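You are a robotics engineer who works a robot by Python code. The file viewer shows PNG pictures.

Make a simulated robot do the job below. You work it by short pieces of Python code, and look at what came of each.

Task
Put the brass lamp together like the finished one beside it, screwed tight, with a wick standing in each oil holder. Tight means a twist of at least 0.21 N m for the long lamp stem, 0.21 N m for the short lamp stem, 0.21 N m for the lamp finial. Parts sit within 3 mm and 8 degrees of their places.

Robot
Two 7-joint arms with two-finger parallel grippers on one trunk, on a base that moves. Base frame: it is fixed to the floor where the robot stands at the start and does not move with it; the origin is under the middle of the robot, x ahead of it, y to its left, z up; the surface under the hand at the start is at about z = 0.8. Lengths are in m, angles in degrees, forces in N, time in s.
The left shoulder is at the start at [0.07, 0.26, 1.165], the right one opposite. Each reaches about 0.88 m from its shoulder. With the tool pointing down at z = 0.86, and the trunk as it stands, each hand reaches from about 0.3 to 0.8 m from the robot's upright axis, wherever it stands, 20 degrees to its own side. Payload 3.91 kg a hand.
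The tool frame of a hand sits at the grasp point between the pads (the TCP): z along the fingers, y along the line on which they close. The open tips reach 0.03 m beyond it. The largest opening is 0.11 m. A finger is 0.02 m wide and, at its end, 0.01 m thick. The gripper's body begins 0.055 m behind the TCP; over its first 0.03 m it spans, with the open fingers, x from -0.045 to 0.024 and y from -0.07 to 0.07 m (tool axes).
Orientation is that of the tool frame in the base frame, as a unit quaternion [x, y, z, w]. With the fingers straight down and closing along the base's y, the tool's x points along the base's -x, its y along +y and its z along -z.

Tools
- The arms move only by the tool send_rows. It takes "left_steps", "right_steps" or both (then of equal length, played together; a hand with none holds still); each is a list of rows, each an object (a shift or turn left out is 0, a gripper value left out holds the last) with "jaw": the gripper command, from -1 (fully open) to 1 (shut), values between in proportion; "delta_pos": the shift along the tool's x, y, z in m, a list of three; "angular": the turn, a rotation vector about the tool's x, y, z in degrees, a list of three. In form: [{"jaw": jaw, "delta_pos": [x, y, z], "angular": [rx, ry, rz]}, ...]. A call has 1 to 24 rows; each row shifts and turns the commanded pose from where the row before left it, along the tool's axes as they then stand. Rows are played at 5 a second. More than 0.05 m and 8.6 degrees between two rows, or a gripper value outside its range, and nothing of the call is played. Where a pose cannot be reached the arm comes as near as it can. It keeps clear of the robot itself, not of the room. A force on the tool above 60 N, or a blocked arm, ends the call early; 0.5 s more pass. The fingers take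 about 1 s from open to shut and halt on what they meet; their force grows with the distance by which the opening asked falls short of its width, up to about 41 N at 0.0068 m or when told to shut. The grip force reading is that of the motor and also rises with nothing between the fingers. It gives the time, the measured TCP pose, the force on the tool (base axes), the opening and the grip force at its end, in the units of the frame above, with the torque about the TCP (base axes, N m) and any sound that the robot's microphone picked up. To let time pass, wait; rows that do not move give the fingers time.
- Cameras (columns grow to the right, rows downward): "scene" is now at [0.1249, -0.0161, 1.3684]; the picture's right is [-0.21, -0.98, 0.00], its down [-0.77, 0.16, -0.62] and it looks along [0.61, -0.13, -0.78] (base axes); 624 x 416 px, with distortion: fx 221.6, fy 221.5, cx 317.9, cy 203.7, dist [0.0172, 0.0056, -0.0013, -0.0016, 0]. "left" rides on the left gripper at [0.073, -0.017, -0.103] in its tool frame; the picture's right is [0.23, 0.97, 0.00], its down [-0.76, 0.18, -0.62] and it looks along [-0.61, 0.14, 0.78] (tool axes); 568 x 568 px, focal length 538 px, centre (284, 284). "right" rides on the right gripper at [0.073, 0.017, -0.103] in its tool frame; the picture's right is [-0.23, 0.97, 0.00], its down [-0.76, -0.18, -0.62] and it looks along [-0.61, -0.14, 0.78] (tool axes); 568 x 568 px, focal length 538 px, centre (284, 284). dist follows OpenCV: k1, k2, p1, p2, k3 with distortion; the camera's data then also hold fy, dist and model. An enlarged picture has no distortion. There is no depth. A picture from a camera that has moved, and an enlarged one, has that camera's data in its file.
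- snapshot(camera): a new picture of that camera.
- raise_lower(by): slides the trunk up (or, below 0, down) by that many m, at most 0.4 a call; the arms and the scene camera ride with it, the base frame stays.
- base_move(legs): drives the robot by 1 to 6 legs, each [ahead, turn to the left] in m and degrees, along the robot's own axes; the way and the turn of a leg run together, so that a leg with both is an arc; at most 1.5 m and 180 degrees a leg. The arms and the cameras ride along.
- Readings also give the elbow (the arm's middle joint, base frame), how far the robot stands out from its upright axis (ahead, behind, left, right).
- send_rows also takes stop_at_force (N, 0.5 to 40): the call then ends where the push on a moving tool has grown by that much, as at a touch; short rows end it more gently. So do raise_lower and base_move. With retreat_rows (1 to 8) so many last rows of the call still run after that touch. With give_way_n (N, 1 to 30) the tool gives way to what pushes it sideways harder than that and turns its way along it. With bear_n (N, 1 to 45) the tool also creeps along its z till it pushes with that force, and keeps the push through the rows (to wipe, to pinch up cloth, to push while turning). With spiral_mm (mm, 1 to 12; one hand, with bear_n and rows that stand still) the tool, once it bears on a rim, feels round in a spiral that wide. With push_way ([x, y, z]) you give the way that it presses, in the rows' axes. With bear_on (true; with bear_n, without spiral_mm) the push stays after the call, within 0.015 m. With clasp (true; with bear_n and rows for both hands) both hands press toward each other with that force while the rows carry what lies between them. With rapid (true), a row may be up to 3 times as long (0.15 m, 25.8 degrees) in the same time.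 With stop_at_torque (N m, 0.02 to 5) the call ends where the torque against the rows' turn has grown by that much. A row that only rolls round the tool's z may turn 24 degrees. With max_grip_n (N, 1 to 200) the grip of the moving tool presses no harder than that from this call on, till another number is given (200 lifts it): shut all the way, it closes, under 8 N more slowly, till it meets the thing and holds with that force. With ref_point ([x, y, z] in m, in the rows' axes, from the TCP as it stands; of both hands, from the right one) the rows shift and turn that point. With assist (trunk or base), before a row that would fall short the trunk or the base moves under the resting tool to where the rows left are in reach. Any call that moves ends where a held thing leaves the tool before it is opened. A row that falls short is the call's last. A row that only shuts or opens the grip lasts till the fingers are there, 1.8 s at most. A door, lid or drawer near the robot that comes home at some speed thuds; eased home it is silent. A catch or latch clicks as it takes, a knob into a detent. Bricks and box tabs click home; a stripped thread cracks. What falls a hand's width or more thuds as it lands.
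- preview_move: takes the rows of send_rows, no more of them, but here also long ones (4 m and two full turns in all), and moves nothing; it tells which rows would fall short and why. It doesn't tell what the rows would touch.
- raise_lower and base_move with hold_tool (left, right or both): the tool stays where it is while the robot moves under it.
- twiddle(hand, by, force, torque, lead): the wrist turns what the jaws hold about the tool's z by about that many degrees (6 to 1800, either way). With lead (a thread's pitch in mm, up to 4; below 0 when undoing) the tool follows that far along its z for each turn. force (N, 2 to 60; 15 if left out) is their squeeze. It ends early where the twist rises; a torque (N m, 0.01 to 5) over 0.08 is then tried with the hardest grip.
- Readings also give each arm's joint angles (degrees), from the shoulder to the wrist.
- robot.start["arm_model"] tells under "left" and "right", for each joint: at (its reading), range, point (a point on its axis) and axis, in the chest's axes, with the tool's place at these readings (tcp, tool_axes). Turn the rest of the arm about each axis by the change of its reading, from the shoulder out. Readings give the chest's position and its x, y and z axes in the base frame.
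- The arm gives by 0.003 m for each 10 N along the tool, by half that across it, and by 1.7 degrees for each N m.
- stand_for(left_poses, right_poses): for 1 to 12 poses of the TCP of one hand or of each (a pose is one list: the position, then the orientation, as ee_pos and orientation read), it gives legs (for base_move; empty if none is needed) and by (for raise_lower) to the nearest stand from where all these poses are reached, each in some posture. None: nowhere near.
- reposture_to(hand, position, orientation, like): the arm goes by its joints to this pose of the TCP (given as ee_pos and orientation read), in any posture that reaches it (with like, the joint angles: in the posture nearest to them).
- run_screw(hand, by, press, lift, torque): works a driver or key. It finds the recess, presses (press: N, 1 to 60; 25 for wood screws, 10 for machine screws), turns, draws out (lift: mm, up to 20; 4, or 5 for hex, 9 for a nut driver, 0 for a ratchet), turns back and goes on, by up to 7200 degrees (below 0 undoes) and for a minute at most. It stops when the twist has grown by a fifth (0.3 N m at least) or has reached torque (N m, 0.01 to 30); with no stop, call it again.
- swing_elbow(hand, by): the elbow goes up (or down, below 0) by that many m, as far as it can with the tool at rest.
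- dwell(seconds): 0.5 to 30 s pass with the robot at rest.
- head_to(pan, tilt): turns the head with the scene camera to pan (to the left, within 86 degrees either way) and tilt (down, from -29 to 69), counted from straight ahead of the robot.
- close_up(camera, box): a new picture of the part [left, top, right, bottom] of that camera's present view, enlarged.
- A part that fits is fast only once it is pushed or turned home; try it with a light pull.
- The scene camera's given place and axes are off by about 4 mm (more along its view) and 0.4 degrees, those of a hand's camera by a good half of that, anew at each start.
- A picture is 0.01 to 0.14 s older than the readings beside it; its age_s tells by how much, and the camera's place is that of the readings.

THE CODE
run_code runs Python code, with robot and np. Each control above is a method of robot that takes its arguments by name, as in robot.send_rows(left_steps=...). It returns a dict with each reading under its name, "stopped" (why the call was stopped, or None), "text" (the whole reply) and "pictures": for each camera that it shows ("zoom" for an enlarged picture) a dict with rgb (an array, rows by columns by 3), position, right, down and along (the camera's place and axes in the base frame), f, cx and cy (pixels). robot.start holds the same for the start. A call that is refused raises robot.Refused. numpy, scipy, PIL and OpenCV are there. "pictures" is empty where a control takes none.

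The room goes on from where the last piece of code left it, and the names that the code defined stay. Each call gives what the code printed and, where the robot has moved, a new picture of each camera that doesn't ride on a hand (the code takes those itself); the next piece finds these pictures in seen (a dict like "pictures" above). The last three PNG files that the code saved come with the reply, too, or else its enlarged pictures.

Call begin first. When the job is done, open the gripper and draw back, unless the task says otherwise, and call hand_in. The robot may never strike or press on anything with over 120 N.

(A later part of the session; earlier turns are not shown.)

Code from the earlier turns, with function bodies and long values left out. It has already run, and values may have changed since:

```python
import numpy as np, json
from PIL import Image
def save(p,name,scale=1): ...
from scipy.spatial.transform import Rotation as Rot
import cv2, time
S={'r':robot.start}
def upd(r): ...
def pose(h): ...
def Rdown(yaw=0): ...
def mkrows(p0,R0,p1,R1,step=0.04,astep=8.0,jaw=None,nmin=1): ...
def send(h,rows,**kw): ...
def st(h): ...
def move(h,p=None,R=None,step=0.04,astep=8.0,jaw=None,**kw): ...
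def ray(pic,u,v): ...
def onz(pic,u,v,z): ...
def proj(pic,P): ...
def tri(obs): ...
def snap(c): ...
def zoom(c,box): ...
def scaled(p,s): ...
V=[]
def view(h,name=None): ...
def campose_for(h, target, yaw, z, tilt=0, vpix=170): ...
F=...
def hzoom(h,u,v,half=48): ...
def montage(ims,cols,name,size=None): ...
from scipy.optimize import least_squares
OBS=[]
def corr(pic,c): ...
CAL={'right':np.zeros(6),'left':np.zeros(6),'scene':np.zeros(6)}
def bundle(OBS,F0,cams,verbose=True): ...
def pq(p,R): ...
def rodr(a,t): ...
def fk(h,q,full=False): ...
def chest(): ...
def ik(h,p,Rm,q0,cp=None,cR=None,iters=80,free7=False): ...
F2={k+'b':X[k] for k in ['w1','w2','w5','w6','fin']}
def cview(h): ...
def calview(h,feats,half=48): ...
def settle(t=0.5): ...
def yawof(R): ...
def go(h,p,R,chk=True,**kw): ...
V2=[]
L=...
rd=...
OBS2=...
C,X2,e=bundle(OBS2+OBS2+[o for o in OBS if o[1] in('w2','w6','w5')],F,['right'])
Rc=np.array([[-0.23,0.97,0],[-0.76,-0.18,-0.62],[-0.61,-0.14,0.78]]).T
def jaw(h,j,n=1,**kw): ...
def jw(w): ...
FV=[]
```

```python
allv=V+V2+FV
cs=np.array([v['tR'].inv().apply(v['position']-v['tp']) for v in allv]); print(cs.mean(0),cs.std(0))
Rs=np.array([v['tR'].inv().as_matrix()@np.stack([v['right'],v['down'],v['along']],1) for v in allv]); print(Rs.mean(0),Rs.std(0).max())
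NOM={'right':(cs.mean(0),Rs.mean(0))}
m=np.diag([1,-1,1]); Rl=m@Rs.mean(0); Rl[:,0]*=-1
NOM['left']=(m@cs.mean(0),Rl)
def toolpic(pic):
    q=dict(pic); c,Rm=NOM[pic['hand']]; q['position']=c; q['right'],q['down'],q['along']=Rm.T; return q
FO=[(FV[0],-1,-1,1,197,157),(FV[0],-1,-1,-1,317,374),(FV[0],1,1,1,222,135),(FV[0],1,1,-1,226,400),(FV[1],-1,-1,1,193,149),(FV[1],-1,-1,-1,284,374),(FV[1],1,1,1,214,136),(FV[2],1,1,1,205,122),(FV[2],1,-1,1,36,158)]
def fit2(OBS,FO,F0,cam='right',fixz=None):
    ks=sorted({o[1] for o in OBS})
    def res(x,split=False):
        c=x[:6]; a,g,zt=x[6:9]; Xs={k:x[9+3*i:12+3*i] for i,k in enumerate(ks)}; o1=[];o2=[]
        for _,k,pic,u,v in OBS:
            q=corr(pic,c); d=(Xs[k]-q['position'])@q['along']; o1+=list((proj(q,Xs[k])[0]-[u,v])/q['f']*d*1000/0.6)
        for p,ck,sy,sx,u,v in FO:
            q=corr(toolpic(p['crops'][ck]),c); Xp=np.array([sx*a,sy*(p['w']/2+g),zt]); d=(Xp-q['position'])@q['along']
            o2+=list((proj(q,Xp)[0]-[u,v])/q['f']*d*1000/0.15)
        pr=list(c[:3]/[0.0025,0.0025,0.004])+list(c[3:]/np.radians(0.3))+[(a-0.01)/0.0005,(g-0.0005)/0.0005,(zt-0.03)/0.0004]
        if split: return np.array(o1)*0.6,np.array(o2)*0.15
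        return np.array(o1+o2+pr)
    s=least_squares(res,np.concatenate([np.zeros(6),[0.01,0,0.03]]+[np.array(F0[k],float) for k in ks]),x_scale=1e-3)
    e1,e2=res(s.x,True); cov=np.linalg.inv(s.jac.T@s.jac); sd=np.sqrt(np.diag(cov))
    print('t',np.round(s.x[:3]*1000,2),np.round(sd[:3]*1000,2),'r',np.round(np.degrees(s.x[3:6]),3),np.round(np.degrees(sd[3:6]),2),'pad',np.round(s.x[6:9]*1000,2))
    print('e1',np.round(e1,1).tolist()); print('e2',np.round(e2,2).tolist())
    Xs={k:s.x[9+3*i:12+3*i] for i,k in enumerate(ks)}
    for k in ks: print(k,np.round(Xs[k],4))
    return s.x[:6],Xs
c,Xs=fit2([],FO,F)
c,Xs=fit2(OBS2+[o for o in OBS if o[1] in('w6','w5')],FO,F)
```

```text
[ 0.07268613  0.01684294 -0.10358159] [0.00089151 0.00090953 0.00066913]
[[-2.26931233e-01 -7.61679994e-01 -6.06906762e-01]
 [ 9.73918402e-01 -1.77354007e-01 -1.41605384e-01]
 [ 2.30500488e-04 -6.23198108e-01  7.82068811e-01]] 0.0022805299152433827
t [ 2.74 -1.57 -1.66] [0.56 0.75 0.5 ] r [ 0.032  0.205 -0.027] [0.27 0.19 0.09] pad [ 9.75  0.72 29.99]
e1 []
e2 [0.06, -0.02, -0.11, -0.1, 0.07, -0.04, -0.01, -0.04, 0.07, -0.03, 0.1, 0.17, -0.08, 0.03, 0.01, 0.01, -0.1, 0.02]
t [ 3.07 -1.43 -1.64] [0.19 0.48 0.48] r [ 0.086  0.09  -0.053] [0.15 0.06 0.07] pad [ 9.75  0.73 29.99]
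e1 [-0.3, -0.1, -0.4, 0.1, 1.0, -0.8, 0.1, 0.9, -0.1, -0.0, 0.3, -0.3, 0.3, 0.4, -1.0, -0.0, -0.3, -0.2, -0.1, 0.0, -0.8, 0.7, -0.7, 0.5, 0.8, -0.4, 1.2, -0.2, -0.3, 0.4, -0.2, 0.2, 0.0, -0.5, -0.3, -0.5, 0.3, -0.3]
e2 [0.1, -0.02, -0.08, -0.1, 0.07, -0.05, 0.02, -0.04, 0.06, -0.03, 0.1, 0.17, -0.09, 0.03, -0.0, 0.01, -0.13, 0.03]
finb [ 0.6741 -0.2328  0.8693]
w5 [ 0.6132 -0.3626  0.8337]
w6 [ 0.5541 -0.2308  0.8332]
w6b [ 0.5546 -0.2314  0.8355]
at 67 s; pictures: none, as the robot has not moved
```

```python
CAL['right']=c
jaw('right',-1)
for i in range(3):
    settle(); p=view('right'); print(S['r']['right_ee_pos'],S['r']['right_orientation'],p['position'],p['along'])
ref=view('right')
def shift(a,b):
    A=cv2.cvtColor(a['rgb'],cv2.COLOR_RGB2GRAY)[20:110,330:450].astype(np.float32);B=cv2.cvtColor(b['rgb'],cv2.COLOR_RGB2GRAY)[20:110,330:450].astype(np.float32)
    W=np.eye(2,3,dtype=np.float32); cv2.findTransformECC(A,B,W,cv2.MOTION_TRANSLATION); return np.round(W[:,2]*0.27/538*1000,2)
for d in [[0.01,0,0],[0,0.01,0],[0,0,0.01],[-0.01,0,0],[0,-0.01,0],[0,0,-0.01]]:
    send('right',[{'delta_pos':d},{'delta_pos':[-x for x in d]}]); settle(); p=view('right')
    print(d,S['r']['right_ee_pos'],S['r']['right_orientation'],p['position'],'img shift mm',shift(ref,p))
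send('right',[{'angular':[0,0,20]}]*3+[{'angular':[0,0,-20]}]*3); settle(); p=view('right'); print(S['r']['right_ee_pos'],shift(ref,p))
send('right',[{'delta_pos':[0.03,0.03,-0.02]}]*3);send('right',[{'delta_pos':[-0.03,-0.03,0.02]}]*3); settle(); p=view('right'); print(S['r']['right_ee_pos'],shift(ref,p))
```

```text
[0.5831, -0.2001, 0.9818] [-0.705, 0.709, 0.001, -0.002] [ 0.5652 -0.2722  1.0855] [ 0.1426  0.6045 -0.7837]
[0.5831, -0.2, 0.9818] [-0.705, 0.709, 0.001, -0.002] [ 0.5652 -0.2722  1.0855] [ 0.1427  0.6045 -0.7837]
[0.5831, -0.2001, 0.9818] [-0.705, 0.709, 0.001, -0.002] [ 0.5652 -0.2722  1.0856] [ 0.1427  0.6045 -0.7836]
[0.01, 0, 0] [0.5823, -0.2002, 0.9806] [-0.705, 0.709, 0.001, -0.002] [ 0.5654 -0.272   1.0851] img shift mm [ 0.19 -0.04]
[0, 0.01, 0] [0.5815, -0.2002, 0.9818] [-0.705, 0.709, 0.001, -0.002] [ 0.5652 -0.2722  1.0858] img shift mm [-0.99 -0.54]
[0, 0, 0.01] [0.581, -0.2001, 0.982] [-0.705, 0.709, 0.001, -0.002] [ 0.5647 -0.2721  1.086 ] img shift mm [-1.65 -0.51]
[-0.01, 0, 0] [0.581, -0.2, 0.9814] [-0.705, 0.709, 0.001, -0.002] [ 0.5647 -0.272   1.0854] img shift mm [-1.56 -0.55]
[0, -0.01, 0] [0.5811, -0.2004, 0.9801] [-0.705, 0.709, 0.001, -0.002] [ 0.5631 -0.2724  1.0855] img shift mm [-1.57  0.23]
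[0, 0, -0.01] [0.5812, -0.1994, 0.9812] [-0.705, 0.709, 0.001, -0.002] [ 0.5635 -0.2723  1.0853] img shift mm [-1.25  0.2 ]
[0.5804, -0.1987, 0.9803] [-2.86 -0.71]
[0.5815, -0.1993, 0.9814] [-1.29 -0.97]
at 84 s; pictures: scene
```

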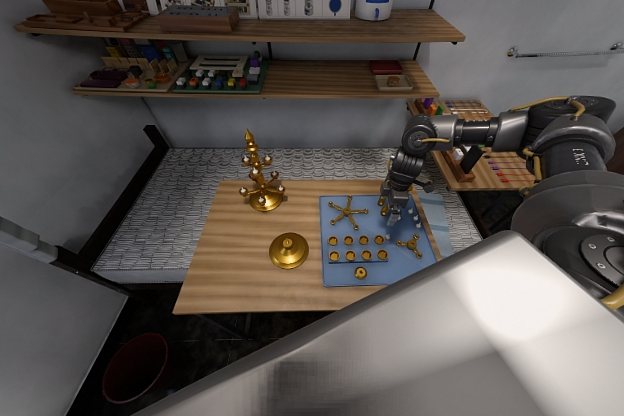

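```python
def czoom(h,X_,half):
    p=cview(h); u,v=proj(p,X_)[0]; return corr(hzoom(h,u,v,half),CAL[h])
H5=np.array([0.663,-0.076,0.83])
W={}
p,R=campose_for('right',H5,80,0.95,-25,vpix=220); print(p); go('right',p,R); settle()
W['h5a']=cview('right'); W['h5az']=czoom('right',H5,90)
p,R=campose_for('right',H5,150,0.94,0,vpix=220); print(p); go('right',p+[0,0,0.04],R); go('right',p,R); settle(); st('right')
W['h5b']=cview('right'); W['h5bz']=czoom('right',H5,90)
montage([W[k]['rgb'] for k in ['h5a','h5az','h5b','h5bz']],2,'a.png')
```

```text
[ 0.61276788 -0.23388445  0.95      ]
[ 0.70575076 -0.11521512  0.94      ]
go err [-0.0025 -0.0004 -0.0025] 0.32
right pos [ 0.7065 -0.1165  0.9401] q [0.966, -0.26, 0.001, -0.003] F [0.1, 1.0, 0.0] T [0.0, 0.0, 0.0] open 0.1098 gf 0.0 J [83.9, 39.1, -116.4, 67.1, -59.7, 6.8, -2.3] t 90.8
at 91 s; pictures: scene, a.png
```

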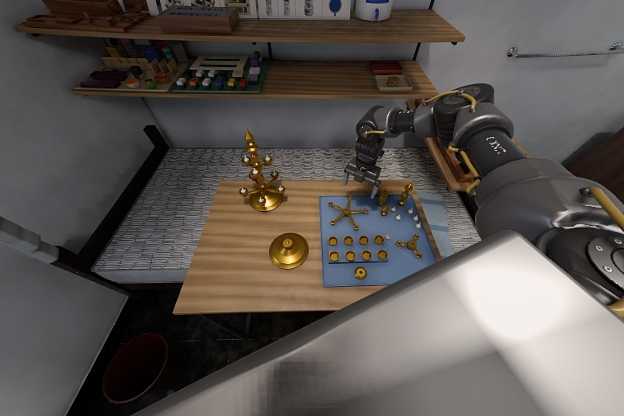

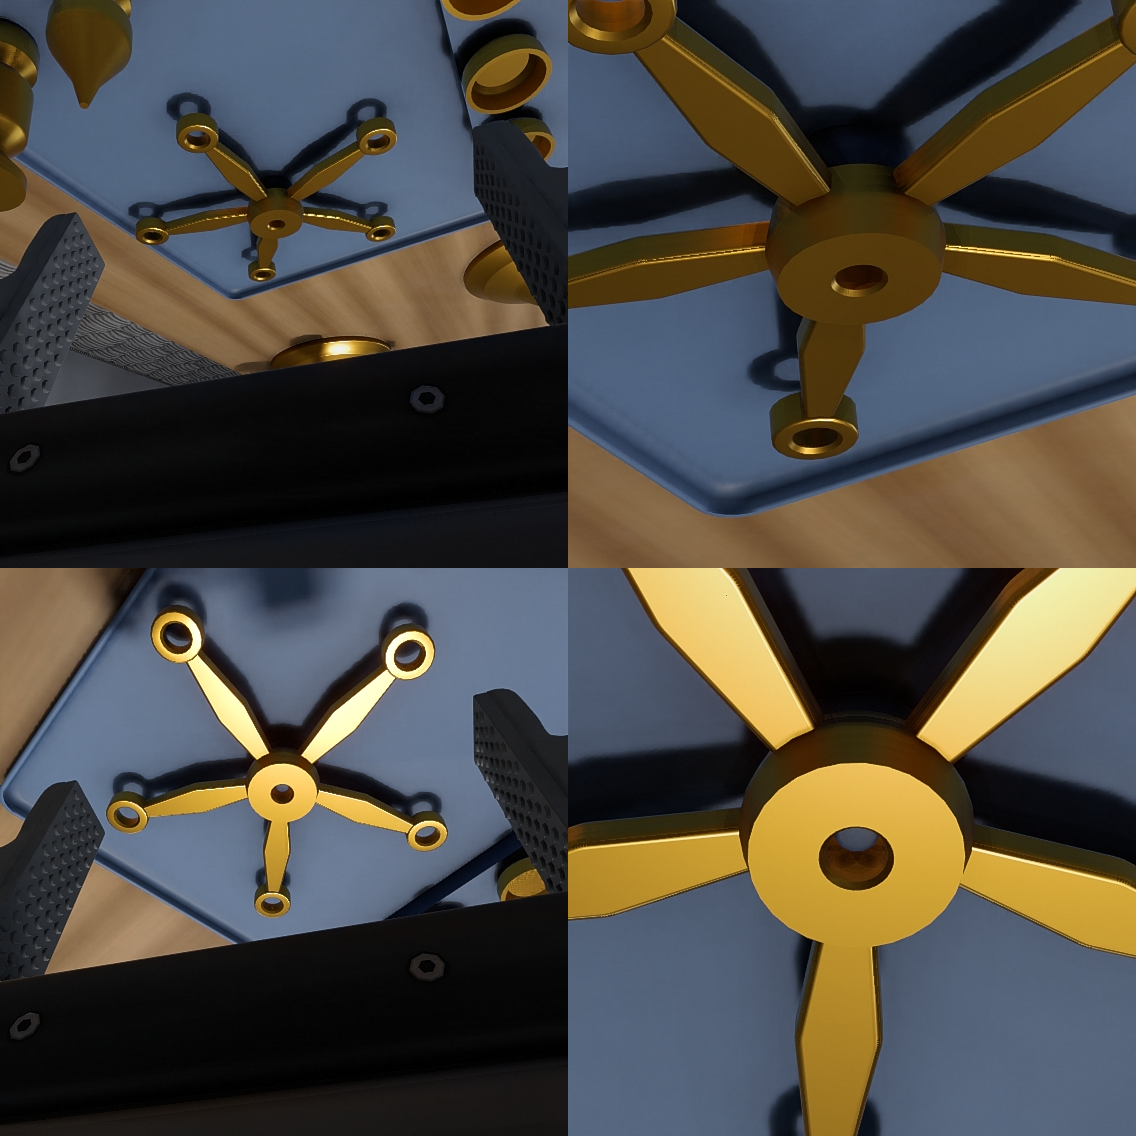

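```python
H5,e=tri([(W['h5az'],293,281),(W['h5bz'],288,290)]); print(H5,e)
def rad(pic,uvs,C_): return [round(float(np.linalg.norm(onz(pic,u,v,C_[2])[:2]-C_[:2])),4) for u,v in uvs]
print('top r',rad(W['h5bz'],[(180,290),(397,290),(290,195)],H5),'hole',rad(W['h5bz'],[(251,290),(326,290)],H5))
def oncyl(pic,u,v,c,r,far=False):
    o,d=ray(pic,u,v); a=d[:2]@d[:2]; w=o[:2]-np.array(c[:2]); b=2*w@d[:2]; cc=w@w-r*r; D=b*b-4*a*cc
    t=(-b+(1 if far else -1)*np.sqrt(max(D,0)))/(2*a); return o+t*d
def axdist(pic,u,v,c):
    o,d=ray(pic,u,v); t=-((o[:2]-c[:2])@d[:2])/(d[:2]@d[:2]); Q=o+t*d; return round(float(np.linalg.norm(Q[:2]-c[:2])),4),round(float(Q[2]),4)
print('side',axdist(W['h5az'],197,240,H5),axdist(W['h5az'],378,250,H5),axdist(W['h5bz'],171,270,H5),axdist(W['h5bz'],405,275,H5))
for uv in [(337,190),(357,202),(262,190),(232,206),(295,165),(295,205)]: print(uv,oncyl(W['h5az'],*uv,H5,0.0165))
Ea=[(197,139),(377,139),(381,233),(262,274),(152,236)];Eb=[(176,69),(409,86),(427,268),(272,336),(126,249)]
A=[onz(W['h5a'],*e,0.825) for e in Ea];B=[onz(W['h5b'],*e,0.825) for e in Eb]
for i,a in enumerate(A):
    j=int(np.argmin([np.linalg.norm(a-b) for b in B])); Q,e=tri([(W['h5a'],*Ea[i]),(W['h5b'],*Eb[j])]); d=Q-H5
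    print(np.round(Q,4),e,round(np.hypot(*d[:2]),4),round(np.degrees(np.arctan2(d[1],d[0])),1))
```

```text
[ 0.66150088 -0.07552906  0.82938898] [0.0, 0.0]
top r [0.0161, 0.0162, 0.016] hole [0.0055, 0.0057]
side (0.018, 0.818) (0.0172, 0.8251) (0.0176, 0.828) (0.0175, 0.8283)
(337, 190) [ 0.64759178 -0.08440525  0.81834444]
(357, 202) [ 0.6454299  -0.07926716  0.81865429]
(262, 190) [ 0.66006506 -0.09196647  0.81868776]
(232, 206) [ 0.66674713 -0.09117281  0.81948307]
(295, 165) [ 0.65357645 -0.09000157  0.81390406]
(295, 205) [ 0.65437041 -0.09040879  0.82325314]
[ 0.6712 -0.156   0.8208] [0.0001, 0.0001] 0.0811 -83.1
[ 0.5879 -0.1093  0.8196] [0.0009, 0.0009] 0.081 -155.4
[ 0.607  -0.0159  0.82  ] [0.0002, 0.0002] 0.0808 132.4
[ 0.7016 -0.004   0.8193] [0.0007, 0.0007] 0.082 60.7
[ 0.741  -0.0913  0.82  ] [0.0001, 0.0001] 0.0811 -11.2
at 91 s; pictures: none, as the robot has not moved
```

```python
B0=np.array([0.478,0.142,0.90])
go('right',[0.62,-0.06,1.03],Rdown(150))
p,R=campose_for('right',B0,160,1.01,0,vpix=220); print(p); go('right',p,R); settle(); st('right')
W['ba']=cview('right'); W['baz']=czoom('right',B0,90)
p,R=campose_for('right',B0,70,0.99,-25,vpix=220); print(p); go('right',p,R); settle(); st('right')
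W['bb']=cview('right'); W['bbz']=czoom('right',B0,90)
montage([W[k]['rgb'] for k in ['ba','baz','bb','bbz']],2,'a.png')
```

```text
[0.52691091 0.11080424 1.01      ]
go err [ 0.0019 -0.0002  0.0018] 0.62
right pos [0.5299 0.1114 1.0114] q [0.984, -0.177, -0.004, 0.001] F [0.3, 0.1, -0.3] T [0.0, -0.01, -0.02] open 0.1098 gf 0.1 J [89.3, 17.1, -107.8, 91.9, -72.0, -0.8, 31.6] t 94.6
[0.42254657 0.0353507  0.99      ]
go err [-0.0024  0.0022 -0.0019] 0.6
right pos [0.4203 0.0375 0.9882] q [-0.562, 0.798, 0.122, 0.182] F [0.0, -0.2, -0.3] T [-0.03, -0.04, 0.01] open 0.1098 gf 0.2 J [73.0, 37.2, -101.6, 133.1, -62.5, -43.6, 130.2] t 97.9
at 98 s; pictures: scene, a.png
```

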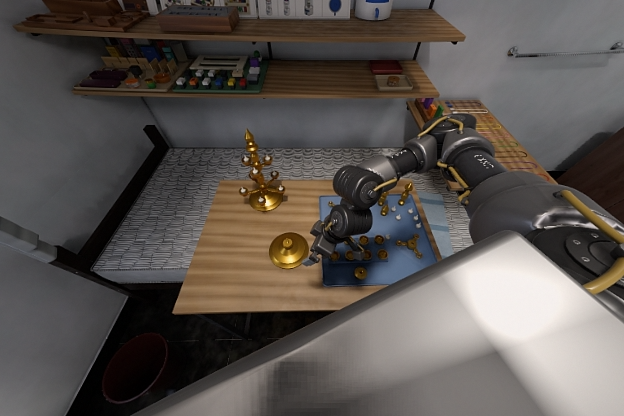

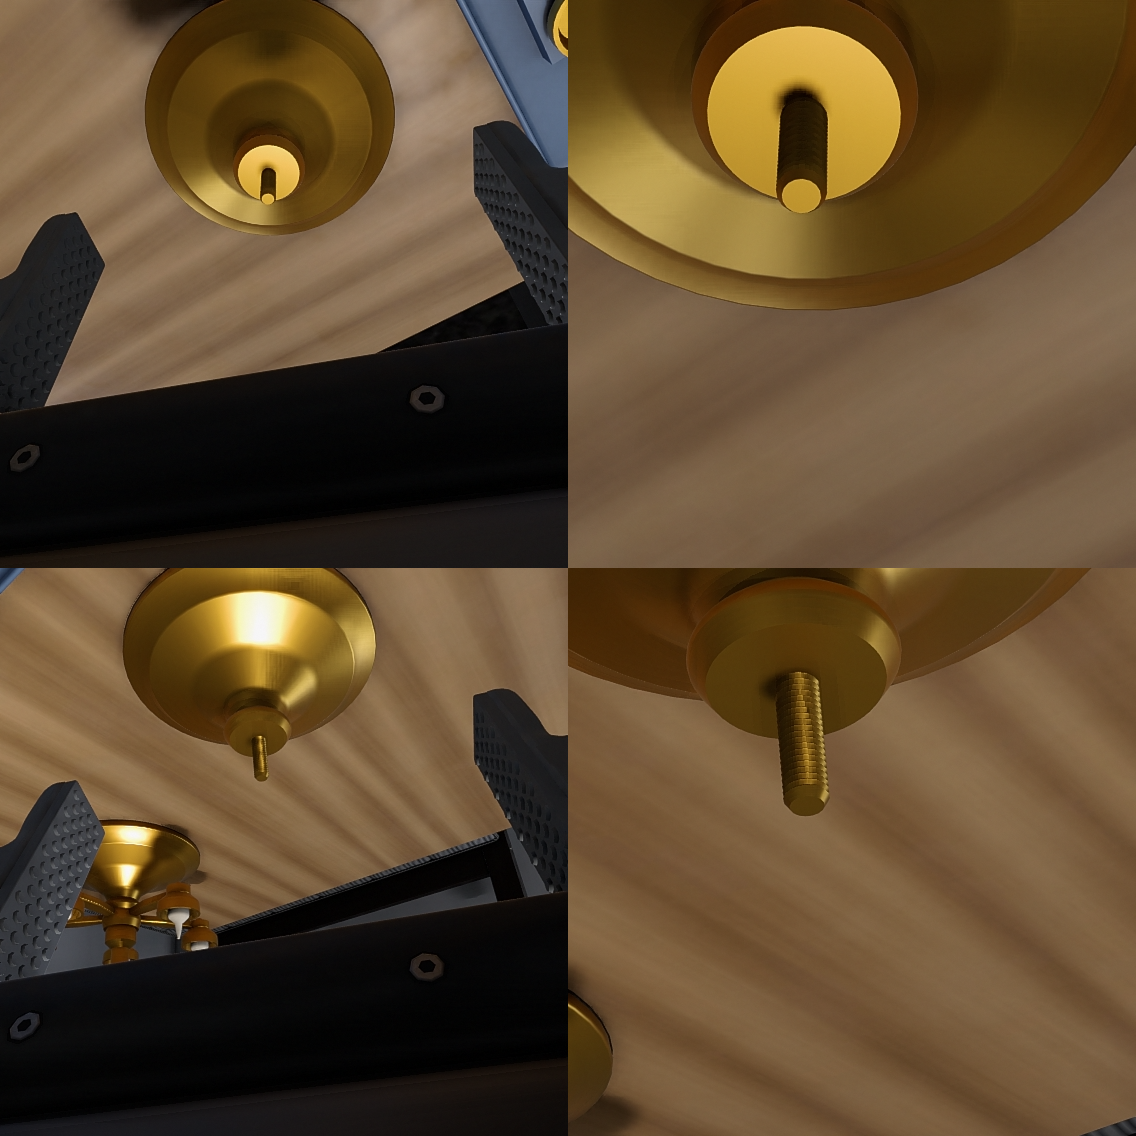

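```python
BT,e=tri([(W['baz'],233.5,196),(W['bbz'],238,236)]); print('stud top',BT,e)
BS,e=tri([(W['baz'],236,115),(W['bbz'],230,113)]); print('shoulder',BS,e)
print('stud r',axdist(W['baz'],209,150,BT),axdist(W['baz'],259,150,BT),'top r',rad(W['baz'],[(214,196),(253,196)],BT),'sh r',rad(W['baz'],[(140,115),(333,115)],BS))
print('rim',axdist(W['ba'],145,113,BS),axdist(W['ba'],395,113,BS),axdist(W['bb'],123,80,BS),axdist(W['bb'],376,78,BS))
print('step',axdist(W['ba'],167,130,BS),axdist(W['ba'],373,130,BS),axdist(W['bb'],149,97,BS),axdist(W['bb'],354,92,BS))
go('right',[0.45,0.06,1.06],Rdown(55)*Rot.from_euler('y',-50,degrees=True)); settle(); st('right')
W['ma']=cview('right'); M0=np.array([0.715,0.275,0.93])
W['maz']=czoom('right',M0,140)
montage([W[k]['rgb'][::-1,::-1] for k in ['ma','maz']],2,'a.png')
```

```text
stud top [0.48748478 0.14519708 0.88447422] [0.0, 0.0]
shoulder [0.48744044 0.14545741 0.85792634] [0.0003, 0.0003]
stud r (0.0042, 0.8704) (0.0038, 0.8696) top r [0.003, 0.003] sh r [0.0159, 0.0163]
rim (0.0679, 0.8709) (0.0704, 0.862) (0.0746, 0.806) (0.0732, 0.818)
step (0.0557, 0.8623) (0.0577, 0.854) (0.0602, 0.8118) (0.0598, 0.8196)
right pos [0.4521 0.0595 1.0598] q [-0.419, 0.805, 0.195, 0.372] F [-0.2, -0.3, -0.8] T [0.01, -0.01, 0.05] open 0.1098 gf 0.0 J [61.1, 45.4, -87.9, 140.9, -45.4, -67.3, 118.6] t 100.2
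at 100 s; pictures: scene, a.png
```

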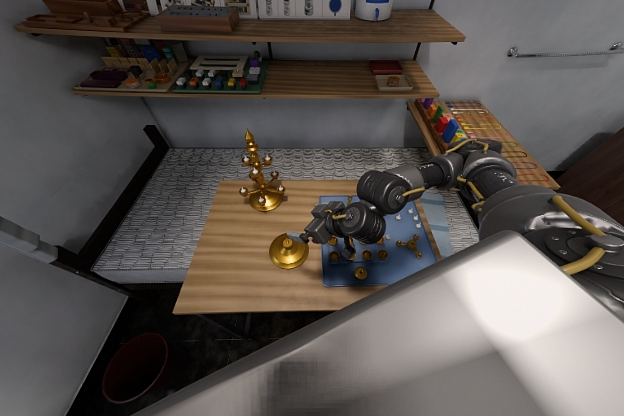

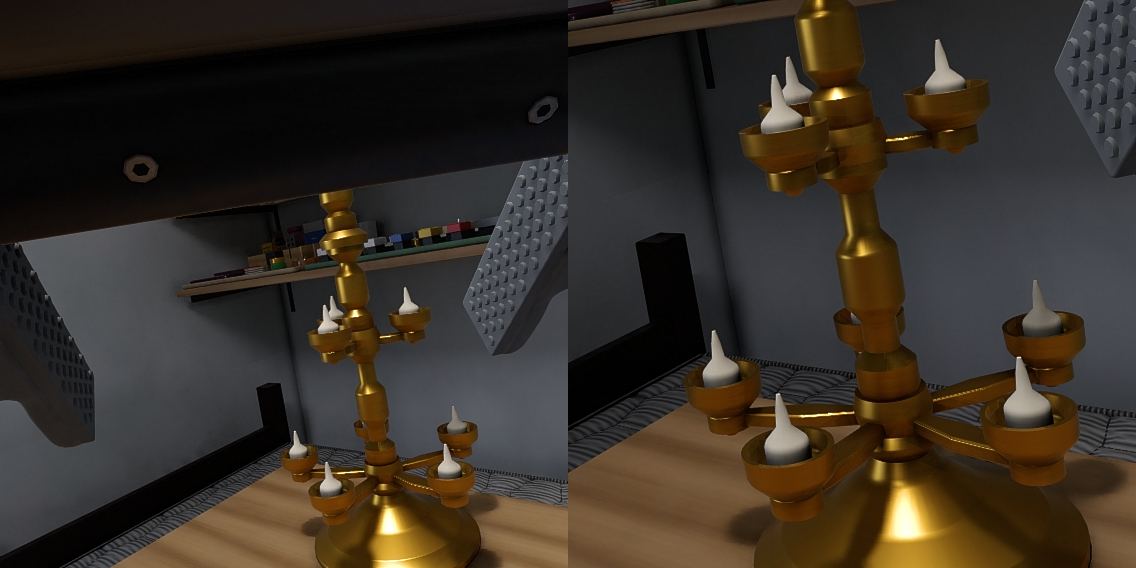

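```python
fl=lambda u,v:(568-(u-568),568-v)
lo=[fl(715,331),fl(779,394),fl(1019,357),fl(1036,281)]; up=[fl(789,57),fl(774,76),fl(938,40)]
def res(x):
    o=[]
    for i,uv in enumerate(lo):
        a=np.radians(x[3]+72*i); o+=list(proj(W['maz'],[x[0]+0.081*np.cos(a),x[1]+0.081*np.sin(a),x[2]])[0]-uv)
    for i,uv in enumerate(up):
        a=np.radians(x[5]+120*i); o+=list(proj(W['maz'],[x[0]+x[6]*np.cos(a),x[1]+x[6]*np.sin(a),x[4]])[0]-uv)
    return o
s=least_squares(res,[0.715,0.275,0.9,110,1.02,60,0.045],x_scale=[.01,.01,.01,5,.01,5,.01]); print(np.round(s.x,4),np.round(s.fun,1))
MC=s.x[:2]; MOD=s.x
for n,uv in [('hub5 bot',(893,428)),('hub5 top',(890,401)),('hub3 bot',(858,176)),('hub3 top',(850,128))]: print(n,oncyl(W['maz'],*fl(*uv),MC,0.0175))
go('right',[0.47,0.08,1.16],Rdown(52)*Rot.from_euler('y',-58,degrees=True)); settle(); st('right')
W['mb']=cview('right'); W['mbz']=czoom('right',[MC[0],MC[1],1.05],110)
save({'rgb':W['mbz']['rgb'][::-1,::-1]},'a.png',1.6)
```

```text
[7.400000e-01 2.842000e-01 9.031000e-01 1.152467e+02 1.026000e+00
 6.697590e+01 4.670000e-02] [ 0.4  0.4  0.1  0.   0.1 -0.7  0.7  0.3 -0.4  0.1 -0.4  0.4 -0.5 -0.3]
hub5 bot [0.72545963 0.27446696 0.86153282]
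hub5 top [0.72586791 0.27388435 0.8737573 ]
hub3 bot [0.72773427 0.27172685 0.97461888]
hub3 top [0.72780785 0.27165506 0.99595385]
Traceback (most recent call last):
  File "code26", line 14, in <module>
    go('right',[0.47,0.08,1.16],Rdown(52)*Rot.from_euler('y',-58,degrees=True)); settle(); st('right')
    ~~^^^^^^^^^^^^^^^^^^^^^^^^^^^^^^^^^^^^^^^^^^^^^^^^^^^^^^^^^^^^^^^^^^^^^^^^^
  File "code16", line 21, in go
    if 'every row is in reach' not in t: raise RuntimeError(t)
                                         ^^^^^^^^^^^^^^^^^^^^^
RuntimeError: right hand would fall short: row 2, 3 (row 2: joint 4 at its end (1 is at the shoulder); short by 0.012 m and 1.0 degrees; the last pose is in reach with the trunk moved by 0.05 m; with assist the robot looks for a place from which the rows are in reach)
at 100 s; pictures: scene
```

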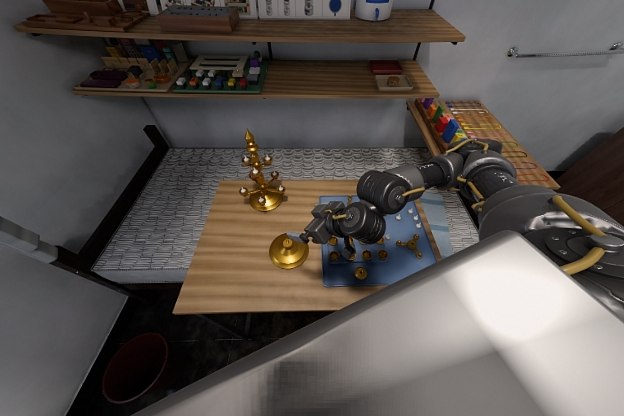

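```python
go('right',[0.54,0.13,1.17],Rdown(54)*Rot.from_euler('y',-52,degrees=True)); settle(); st('right')
W['mb']=cview('right'); W['mbz']=czoom('right',[MC[0],MC[1],1.07],130)
save({'rgb':W['mbz']['rgb'][::-1,::-1]},'a.png',1.6)
```

```text
right pos [0.5402 0.1286 1.1706] q [-0.406, 0.802, 0.198, 0.391] F [0.4, 0.1, -0.1] T [-0.01, 0.0, -0.03] open 0.1098 gf 0.0 J [88.6, 37.3, -90.3, 129.9, -60.9, -47.2, 142.3] t 102.5
at 103 s; pictures: scene, a.png
```

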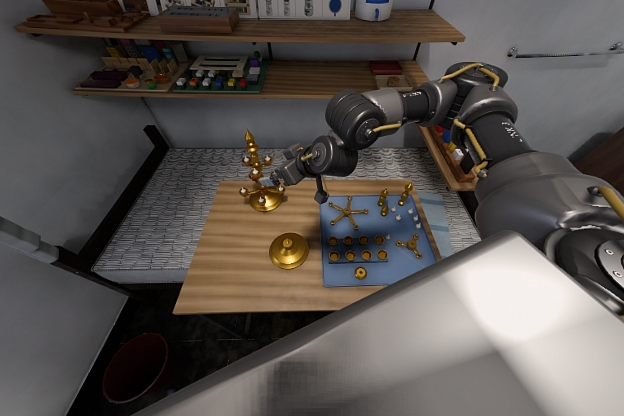

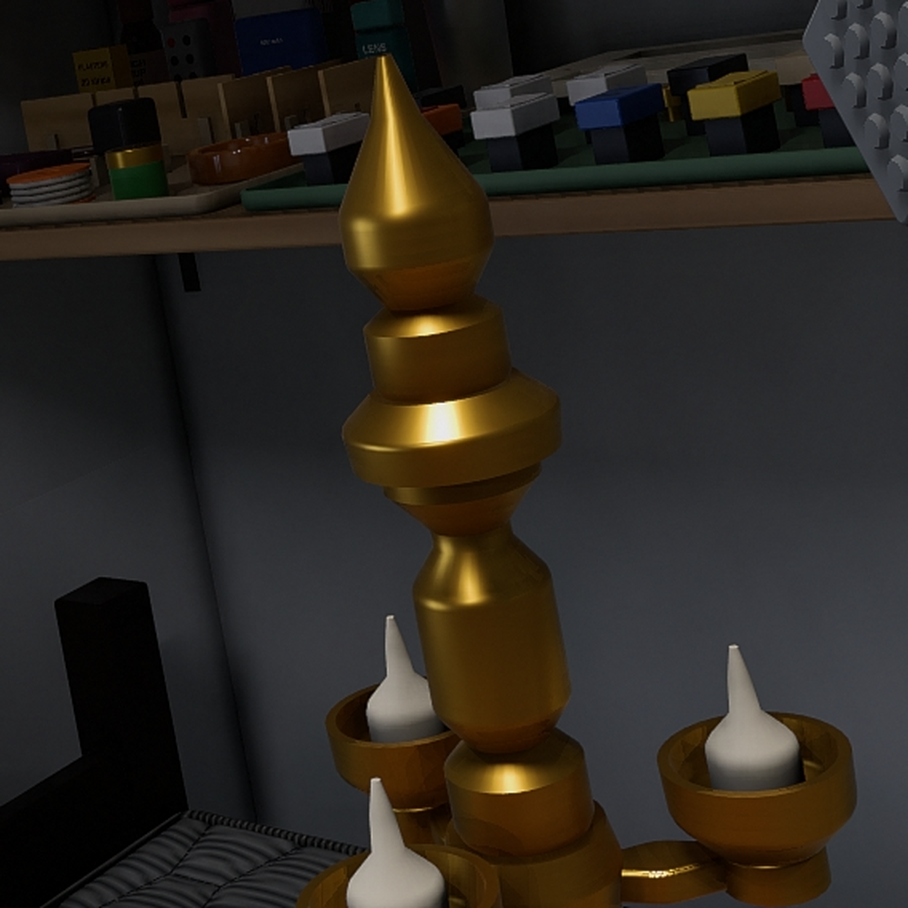

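```python
q=scaled({**W['mbz']},1.6); f2=lambda u,v:(908.8-u,908.8-v)
for n,uv in [('tip',(385,55)),('bulge L',(339,225)),('bulge R',(494,222)),('foot L',(364,335)),('foot R',(503,318)),('footbot R',(512,368)),('collar L',(343,437)),('collar R',(561,400)),('collarbot R',(561,450))]: print(n,axdist(q,*f2(*uv),np.r_[MC,0]))
def apic(pic):
    h=pic['hand']; c_,Rm=NOM[h]; q=dict(pic)
    p2=pic['tp']+pic['tR'].apply(c_); R2=Rot.from_matrix(pic['tR'].as_matrix()@Rm); R1=Rot.from_matrix(np.stack([pic['right'],pic['down'],pic['along']],1))
    Ra=(R1*Rot.from_rotvec((R1.inv()*R2).as_rotvec()/2)).as_matrix()
    q['position']=(p2+pic['position'])/2; q['right'],q['down'],q['along']=Ra.T
    Rt=Rot.from_matrix(Ra@Rot.from_matrix(Rm).as_matrix().T); q['aR']=Rt; q['ap']=q['position']-Rt.apply(c_)
    return corr(q,CAL[h])
def cview(h): return apic(view(h))
def czoom(h,X_,half):
    p=cview(h); u,v=proj(p,X_)[0]; return apic(hzoom(h,u,v,half))
def apose(h):
    q=cview(h); return q['ap'],q['aR']
def fine(h,p,R,tol=0.0006,n=4,verbose=False):
    p=np.array(p,float)
    for i in range(n+1):
        pa,Ra=apose(h); e=p-pa; rv=(Ra.inv()*R).as_rotvec()
        if (np.linalg.norm(e[:2])<tol and abs(e[2])<1.5*tol and np.degrees(np.linalg.norm(rv))<0.35) or i==n: break
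        g=1.0 if i==0 else 0.8
        send(h,[{'delta_pos':[float(x) for x in g*Ra.inv().apply(e)],'angular':[float(x) for x in g*np.degrees(rv)]}])
    if verbose or np.linalg.norm(e)>0.0012: print('fine',i,np.round(-e*1000,1),round(np.degrees(np.linalg.norm(rv)),2))
    return pa,Ra
def overlay(pic,circles=(),points=(),s=1):
    q=scaled(pic,s) if s!=1 else pic
    im=np.ascontiguousarray(q['rgb']).copy()
    for c_,r_ in circles:
        a=np.linspace(0,2*np.pi,37)[:-1]; uv=proj(q,np.array(c_)+r_*np.stack([np.cos(a),np.sin(a),0*a],1))
        for u,v in uv: cv2.circle(im,(int(round((u-.5)*8)),int(round((v-.5)*8))),9,(255,0,255),-1,cv2.LINE_AA,3)
    for X_ in points:
        u,v=proj(q,X_)[0]; cv2.drawMarker(im,(int(u),int(v)),(0,255,0),cv2.MARKER_CROSS,12,1)
    return im
def show(im,name='a.png'): Image.fromarray(np.asarray(im)).save(name)
go('right',[0.55,0.02,1.10],Rdown(90))
go('right',[H5[0],H5[1],0.93],Rdown(132.7))
jaw('right',jw(0.055))
go('right',[H5[0],H5[1],0.875],Rdown(132.7)); fine('right',[H5[0],H5[1],0.875],Rdown(132.7),verbose=True); st('right')
z=czoom('right',H5,110); show(overlay(z,[(H5,0.016),(H5,0.0055)],[H5],1.5))
```

```text
tip (0.0007, 1.1517)
bulge L (0.0146, 1.1195)
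bulge R (0.0161, 1.115)
foot L (0.0136, 1.0968)
foot R (0.0144, 1.0957)
footbot R (0.0144, 1.0855)
collar L (0.0215, 1.0772)
collar R (0.0228, 1.0778)
collarbot R (0.021, 1.0679)
fine 4 [-0.9 -0.7  1.1] 0.26
right pos [ 0.6603 -0.0761  0.875 ] q [0.916, -0.401, 0.0, -0.002] F [-0.1, 0.7, -0.4] T [-0.03, -0.02, 0.03] open 0.055 gf 0.1 J [80.4, 33.2, -125.2, 71.1, -48.8, 4.3, 25.9] t 110.9
at 111 s; pictures: scene, a.png
```

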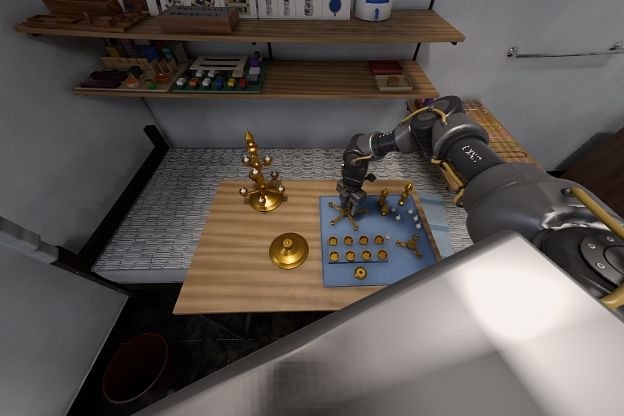

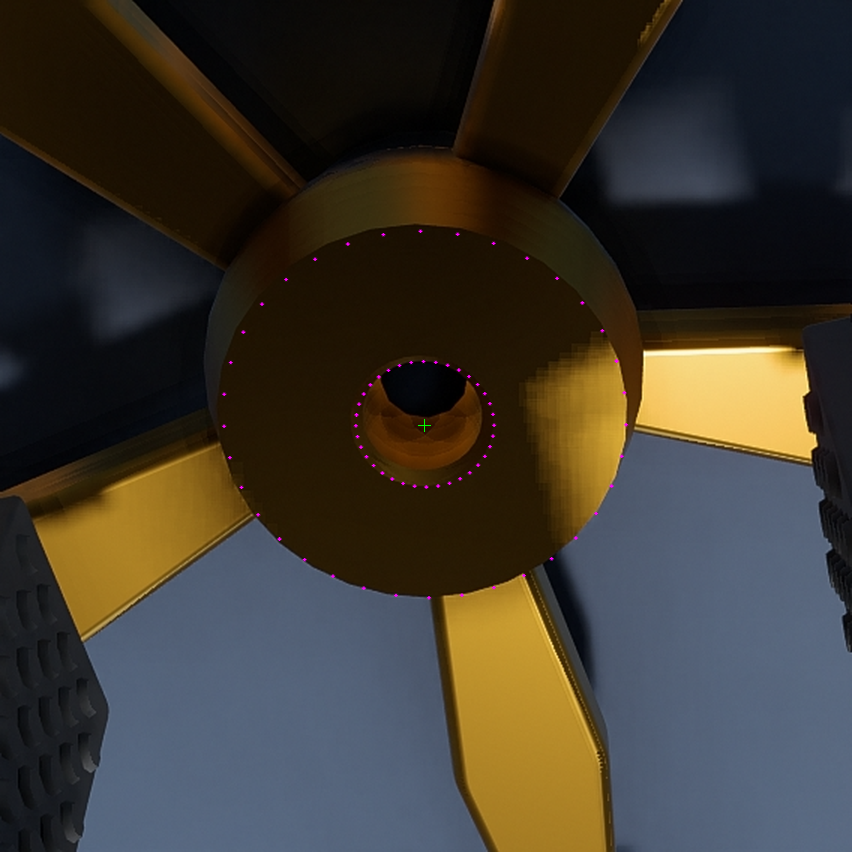

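```python
def vmove(h,dz,step=0.01,dxy=(0,0),**kw):
    p,R=pose(h); d=np.array([dxy[0],dxy[1],dz]); n=max(1,int(np.ceil(np.linalg.norm(d)/step)))
    return send(h,[{'delta_pos':[float(x) for x in R.inv().apply(d/n)]}]*n,**kw)
def vto(h,p,step=0.01,**kw):
    pa,Ra=apose(h); d=np.array(p,float)-pa
    return vmove(h,d[2],step,d[:2],**kw)
vto('right',[H5[0],H5[1],0.8520],stop_at_force=5); print(apose('right')[0]); st('right')
jaw('right',1,max_grip_n=30); settle(); st('right')
G=apose('right'); print(G[0],yawof(G[1]))
vmove('right',0.03); settle(); st('right')
pa,Ra=apose('right'); Hh=pa+Ra.apply([0,0,0.0225])
z=czoom('right',Hh,110); show(overlay(z,[(Hh,0.016),(Hh,0.0055)],[Hh],1.5)); W['h5in']=z; save(cview('right'),'b.png')
```

```text
[ 0.66327739 -0.07639946  0.85339312]
right pos [ 0.663  -0.0771  0.8529] q [0.916, -0.401, 0.001, -0.001] F [1.5, 0.1, 6.1] T [-0.08, 0.06, 0.06] open 0.055 gf 0.3 J [77.3, 31.4, -125.3, 66.1, -47.0, 5.4, 24.3] t 112.3
right pos [ 0.6614 -0.0764  0.8522] q [0.916, -0.401, 0.0, 0.0] F [0.5, -1.0, 4.7] T [-0.08, 0.09, 0.01] open 0.0353 gf 24.3 J [77.4, 31.2, -125.3, 66.1, -47.2, 5.4, 24.3] t 114.3
[ 0.66191298 -0.07590761  0.85268459] 132.70821415088042
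right pos [ 0.6622 -0.0754  0.8814] q [0.916, -0.401, 0.0, 0.0] F [-0.7, -0.3, -3.5] T [-0.02, 0.03, -0.01] open 0.0353 gf 24.3 J [80.7, 33.4, -124.3, 71.1, -50.1, 4.4, 25.5] t 115.9
at 116 s; pictures: scene, a.png, b.png
```

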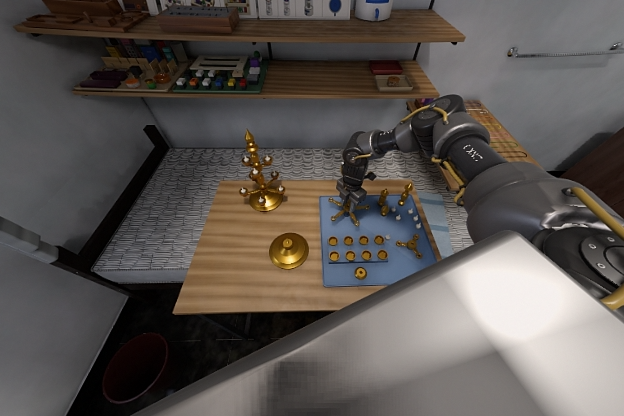

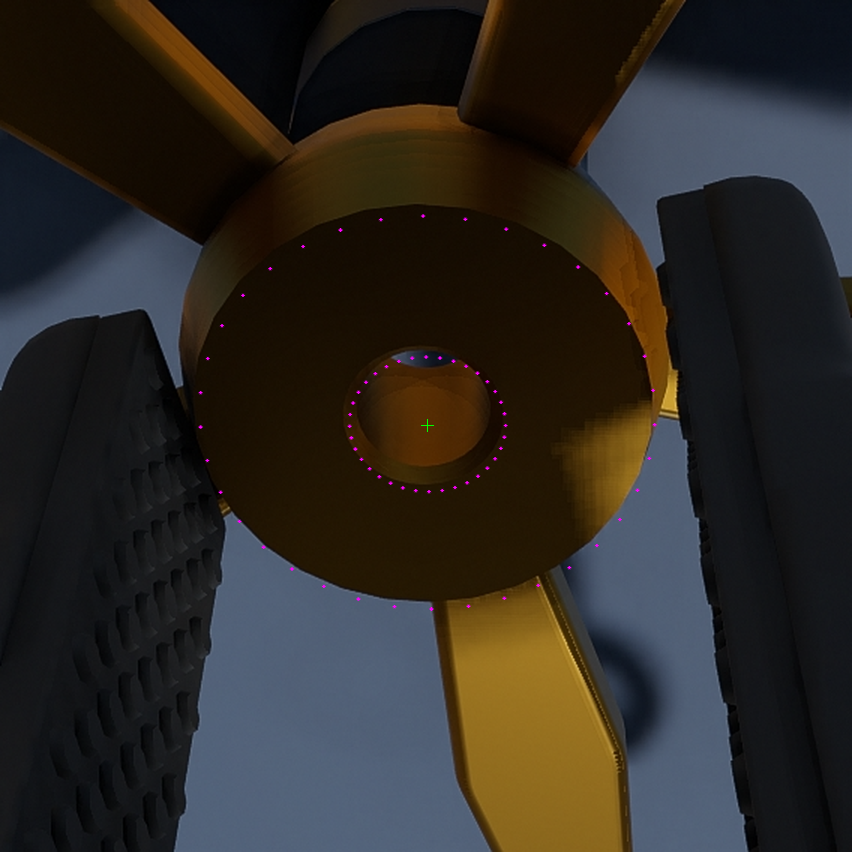

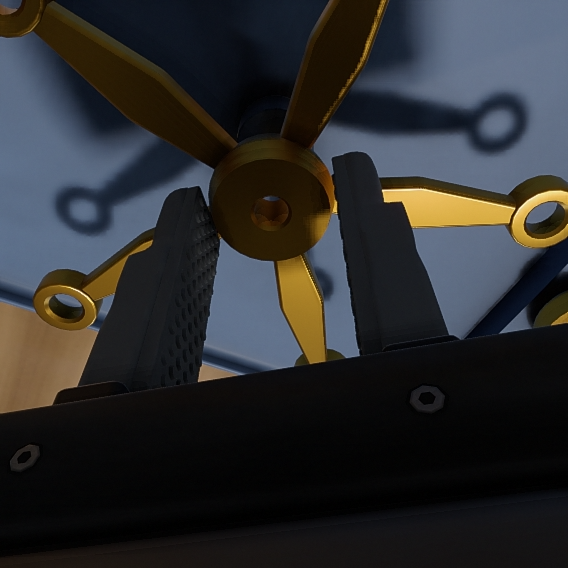

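```python
def tpic(pic):  # picture in the tool frame (pic must carry hand)
    return corr(toolpic(pic),CAL[pic['hand']])
tp=tpic(scaled(W['h5in'],1.5)); print('hub in tool',onz(tp,425,416,0.0230))
tv=tpic(view('right'))
for uv in [(543,211),(66,301)]:
    Q=onz(tv,*uv,0.0325); print(Q,np.hypot(*Q[:2]),np.degrees(np.arctan2(Q[1],Q[0])))
go('right',[H5[0],H5[1],0.97],Rdown(132.7))
go('right',[BT[0],BT[1],0.97],Rdown(115.2))
fine('right',[BT[0],BT[1],0.965],Rdown(115.2),verbose=True); st('right')
z=czoom('right',BT,70); show(overlay(z,[(BT,0.003),(BS,0.016)],[BT],1.5)); W['st1']=z; save(cview('right'),'b.png')
```

```text
hub in tool [ 5.32262434e-04 -6.63945720e-05  2.30000000e-02]
[-0.0220832   0.07594647  0.0325    ] 0.07909192812684315 106.21301379197901
[-0.02224664 -0.07627413  0.0325    ] 0.07945222484419581 -106.26021956850028
go err [-0.0025 -0.0009 -0.0021] 0.26
fine 4 [ 1.2 -1.4  0.2] 0.17
right pos [0.4887 0.1433 0.9653] q [0.844, -0.536, 0.002, -0.001] F [0.0, 0.2, -3.2] T [0.05, -0.02, -0.04] open 0.0353 gf 24.5 J [85.0, 9.9, -111.8, 89.6, -67.3, -4.9, 81.1] t 122.4
at 122 s; pictures: scene, a.png, b.png
```

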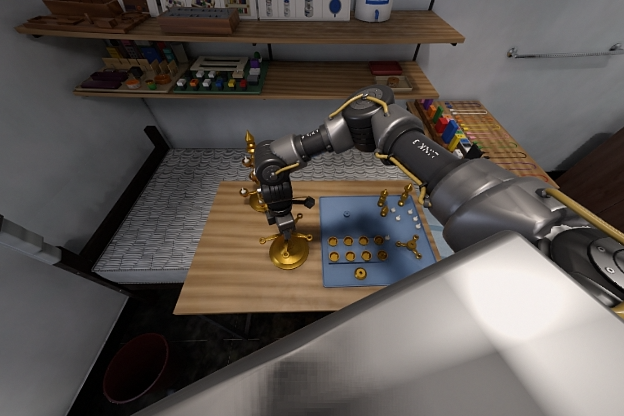

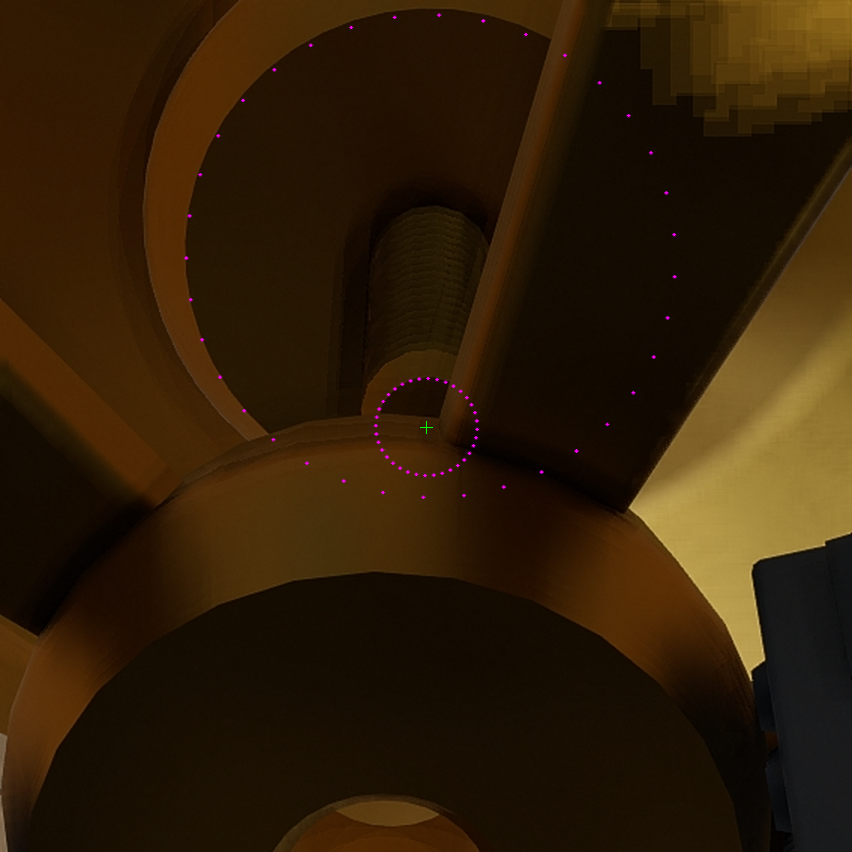

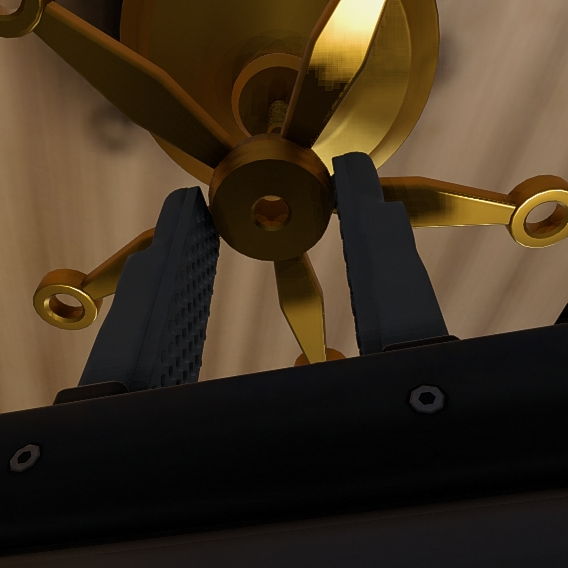

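```python
Rt=Rdown(115.2); tgt=np.array([BT[0],BT[1],0.935])-Rt.apply([0.0005,0,0])
vto('right',tgt)
for i in range(6):
    pa,Ra=apose('right'); e=tgt-pa; print('err',np.round(-e*1000,1),'tcp',np.round((pose('right')[0]-tgt)*1000,1),S['r']['clock'],S['r']['chest position'])
    settle(); pa,Ra=apose('right'); e=tgt-pa; print('  after dwell',np.round(-e*1000,1))
    if np.linalg.norm(e[:2])<0.0005: break
    send('right',[{'delta_pos':[float(x) for x in 0.7*Ra.inv().apply(e)]}])
```

```text
err [-0.3  1.2 -0.1] tcp [-0.4  1.3 -0.1] 123.5 [-0.0, 0.0002, 1.3698]
  after dwell [-0.3  1.   0. ]
err [0.5 0.3 0.5] tcp [0.5 0.3 1.3] 124.4 [-0.0001, 0.0001, 1.3697]
  after dwell [0.5 0.4 0.5]
err [ 0.2 -0.4 -0.7] tcp [ 0.8 -0.6 -0.5] 125.6 [-0.0001, 0.0, 1.3697]
  after dwell [ 0.1 -0.4 -0.7]
at 126 s; pictures: scene
```

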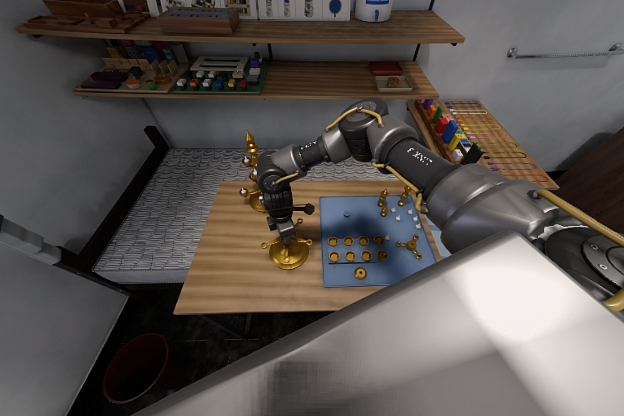

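```python
r=vmove('right',-0.04,step=0.004,stop_at_force=7); st('right'); print(apose('right')[0]); print(r['text'][:200])
save(cview('right'),'a.png')
```

```text
right pos [0.4869 0.1457 0.8969] q [0.844, -0.536, 0.003, -0.001] F [1.8, -0.8, 0.9] T [-0.04, 0.02, -0.01] open 0.0353 gf 24.6 J [77.7, 7.6, -114.6, 80.4, -62.2, -8.0, 74.9] t 128.5
[0.48711937 0.14609472 0.89703002]
clock: 128.5
left_ee_pos: [0.1927, 0.4197, 1.3197]
left_orientation: [0.949, 0.315, 0.0, 0.001]
left_contact_force: [-0.3, 0.0, 0.8]
left_torque: [-0.04, 0.0, 0.03]
left_opening: 0.11
left_grasp_force
at 129 s; pictures: scene, a.png
```

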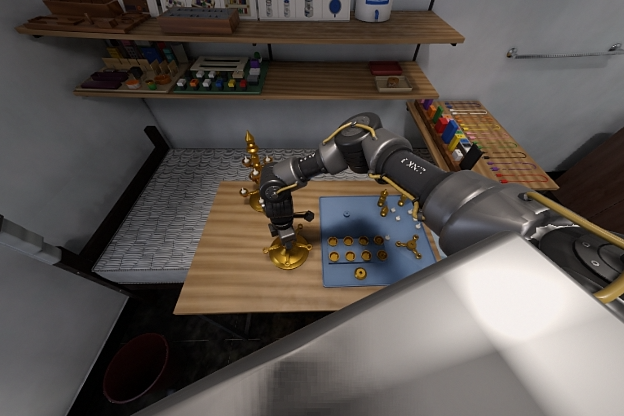

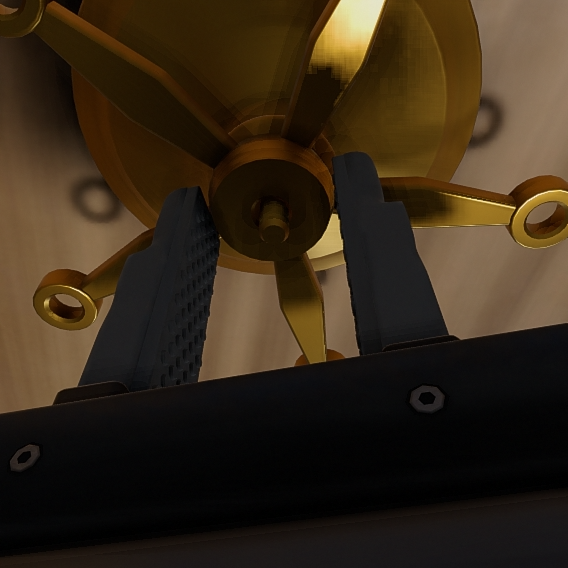

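```python
jaw('right',jw(0.06)); vmove('right',0.06,step=0.02); settle()
W['r5']=cview('right')
LS=np.array([0.7365,-0.319,0.93]); SS=np.array([0.727,-0.228,0.90])
go('right',[0.58,-0.05,1.05],Rdown(90))
jaw('right',-1)
p,R=campose_for('right',[0.73,-0.285,0.87],15,1.0,-22,vpix=200); print(p); go('right',p,R); settle(); st('right')
W['sa']=cview('right'); W['saL']=czoom('right',LS-[0,0,0.06],130); W['saS']=czoom('right',SS-[0,0,0.045],130)
montage([W[k]['rgb'] for k in ['r5','sa','saL','saS']],2,'a.png')
```

```text
[ 0.5893118  -0.30379709  1.        ]
go err [ 0.0016 -0.0012  0.0024] 0.27
right pos [ 0.5905 -0.3054  1.0023] q [-0.127, 0.973, 0.024, 0.191] F [-0.4, 0.4, -0.2] T [0.0, 0.0, 0.0] open 0.11 gf 0.1 J [83.8, 86.9, -111.8, 117.0, -45.9, -25.7, 122.8] t 137.1
at 137 s; pictures: scene, a.png
```

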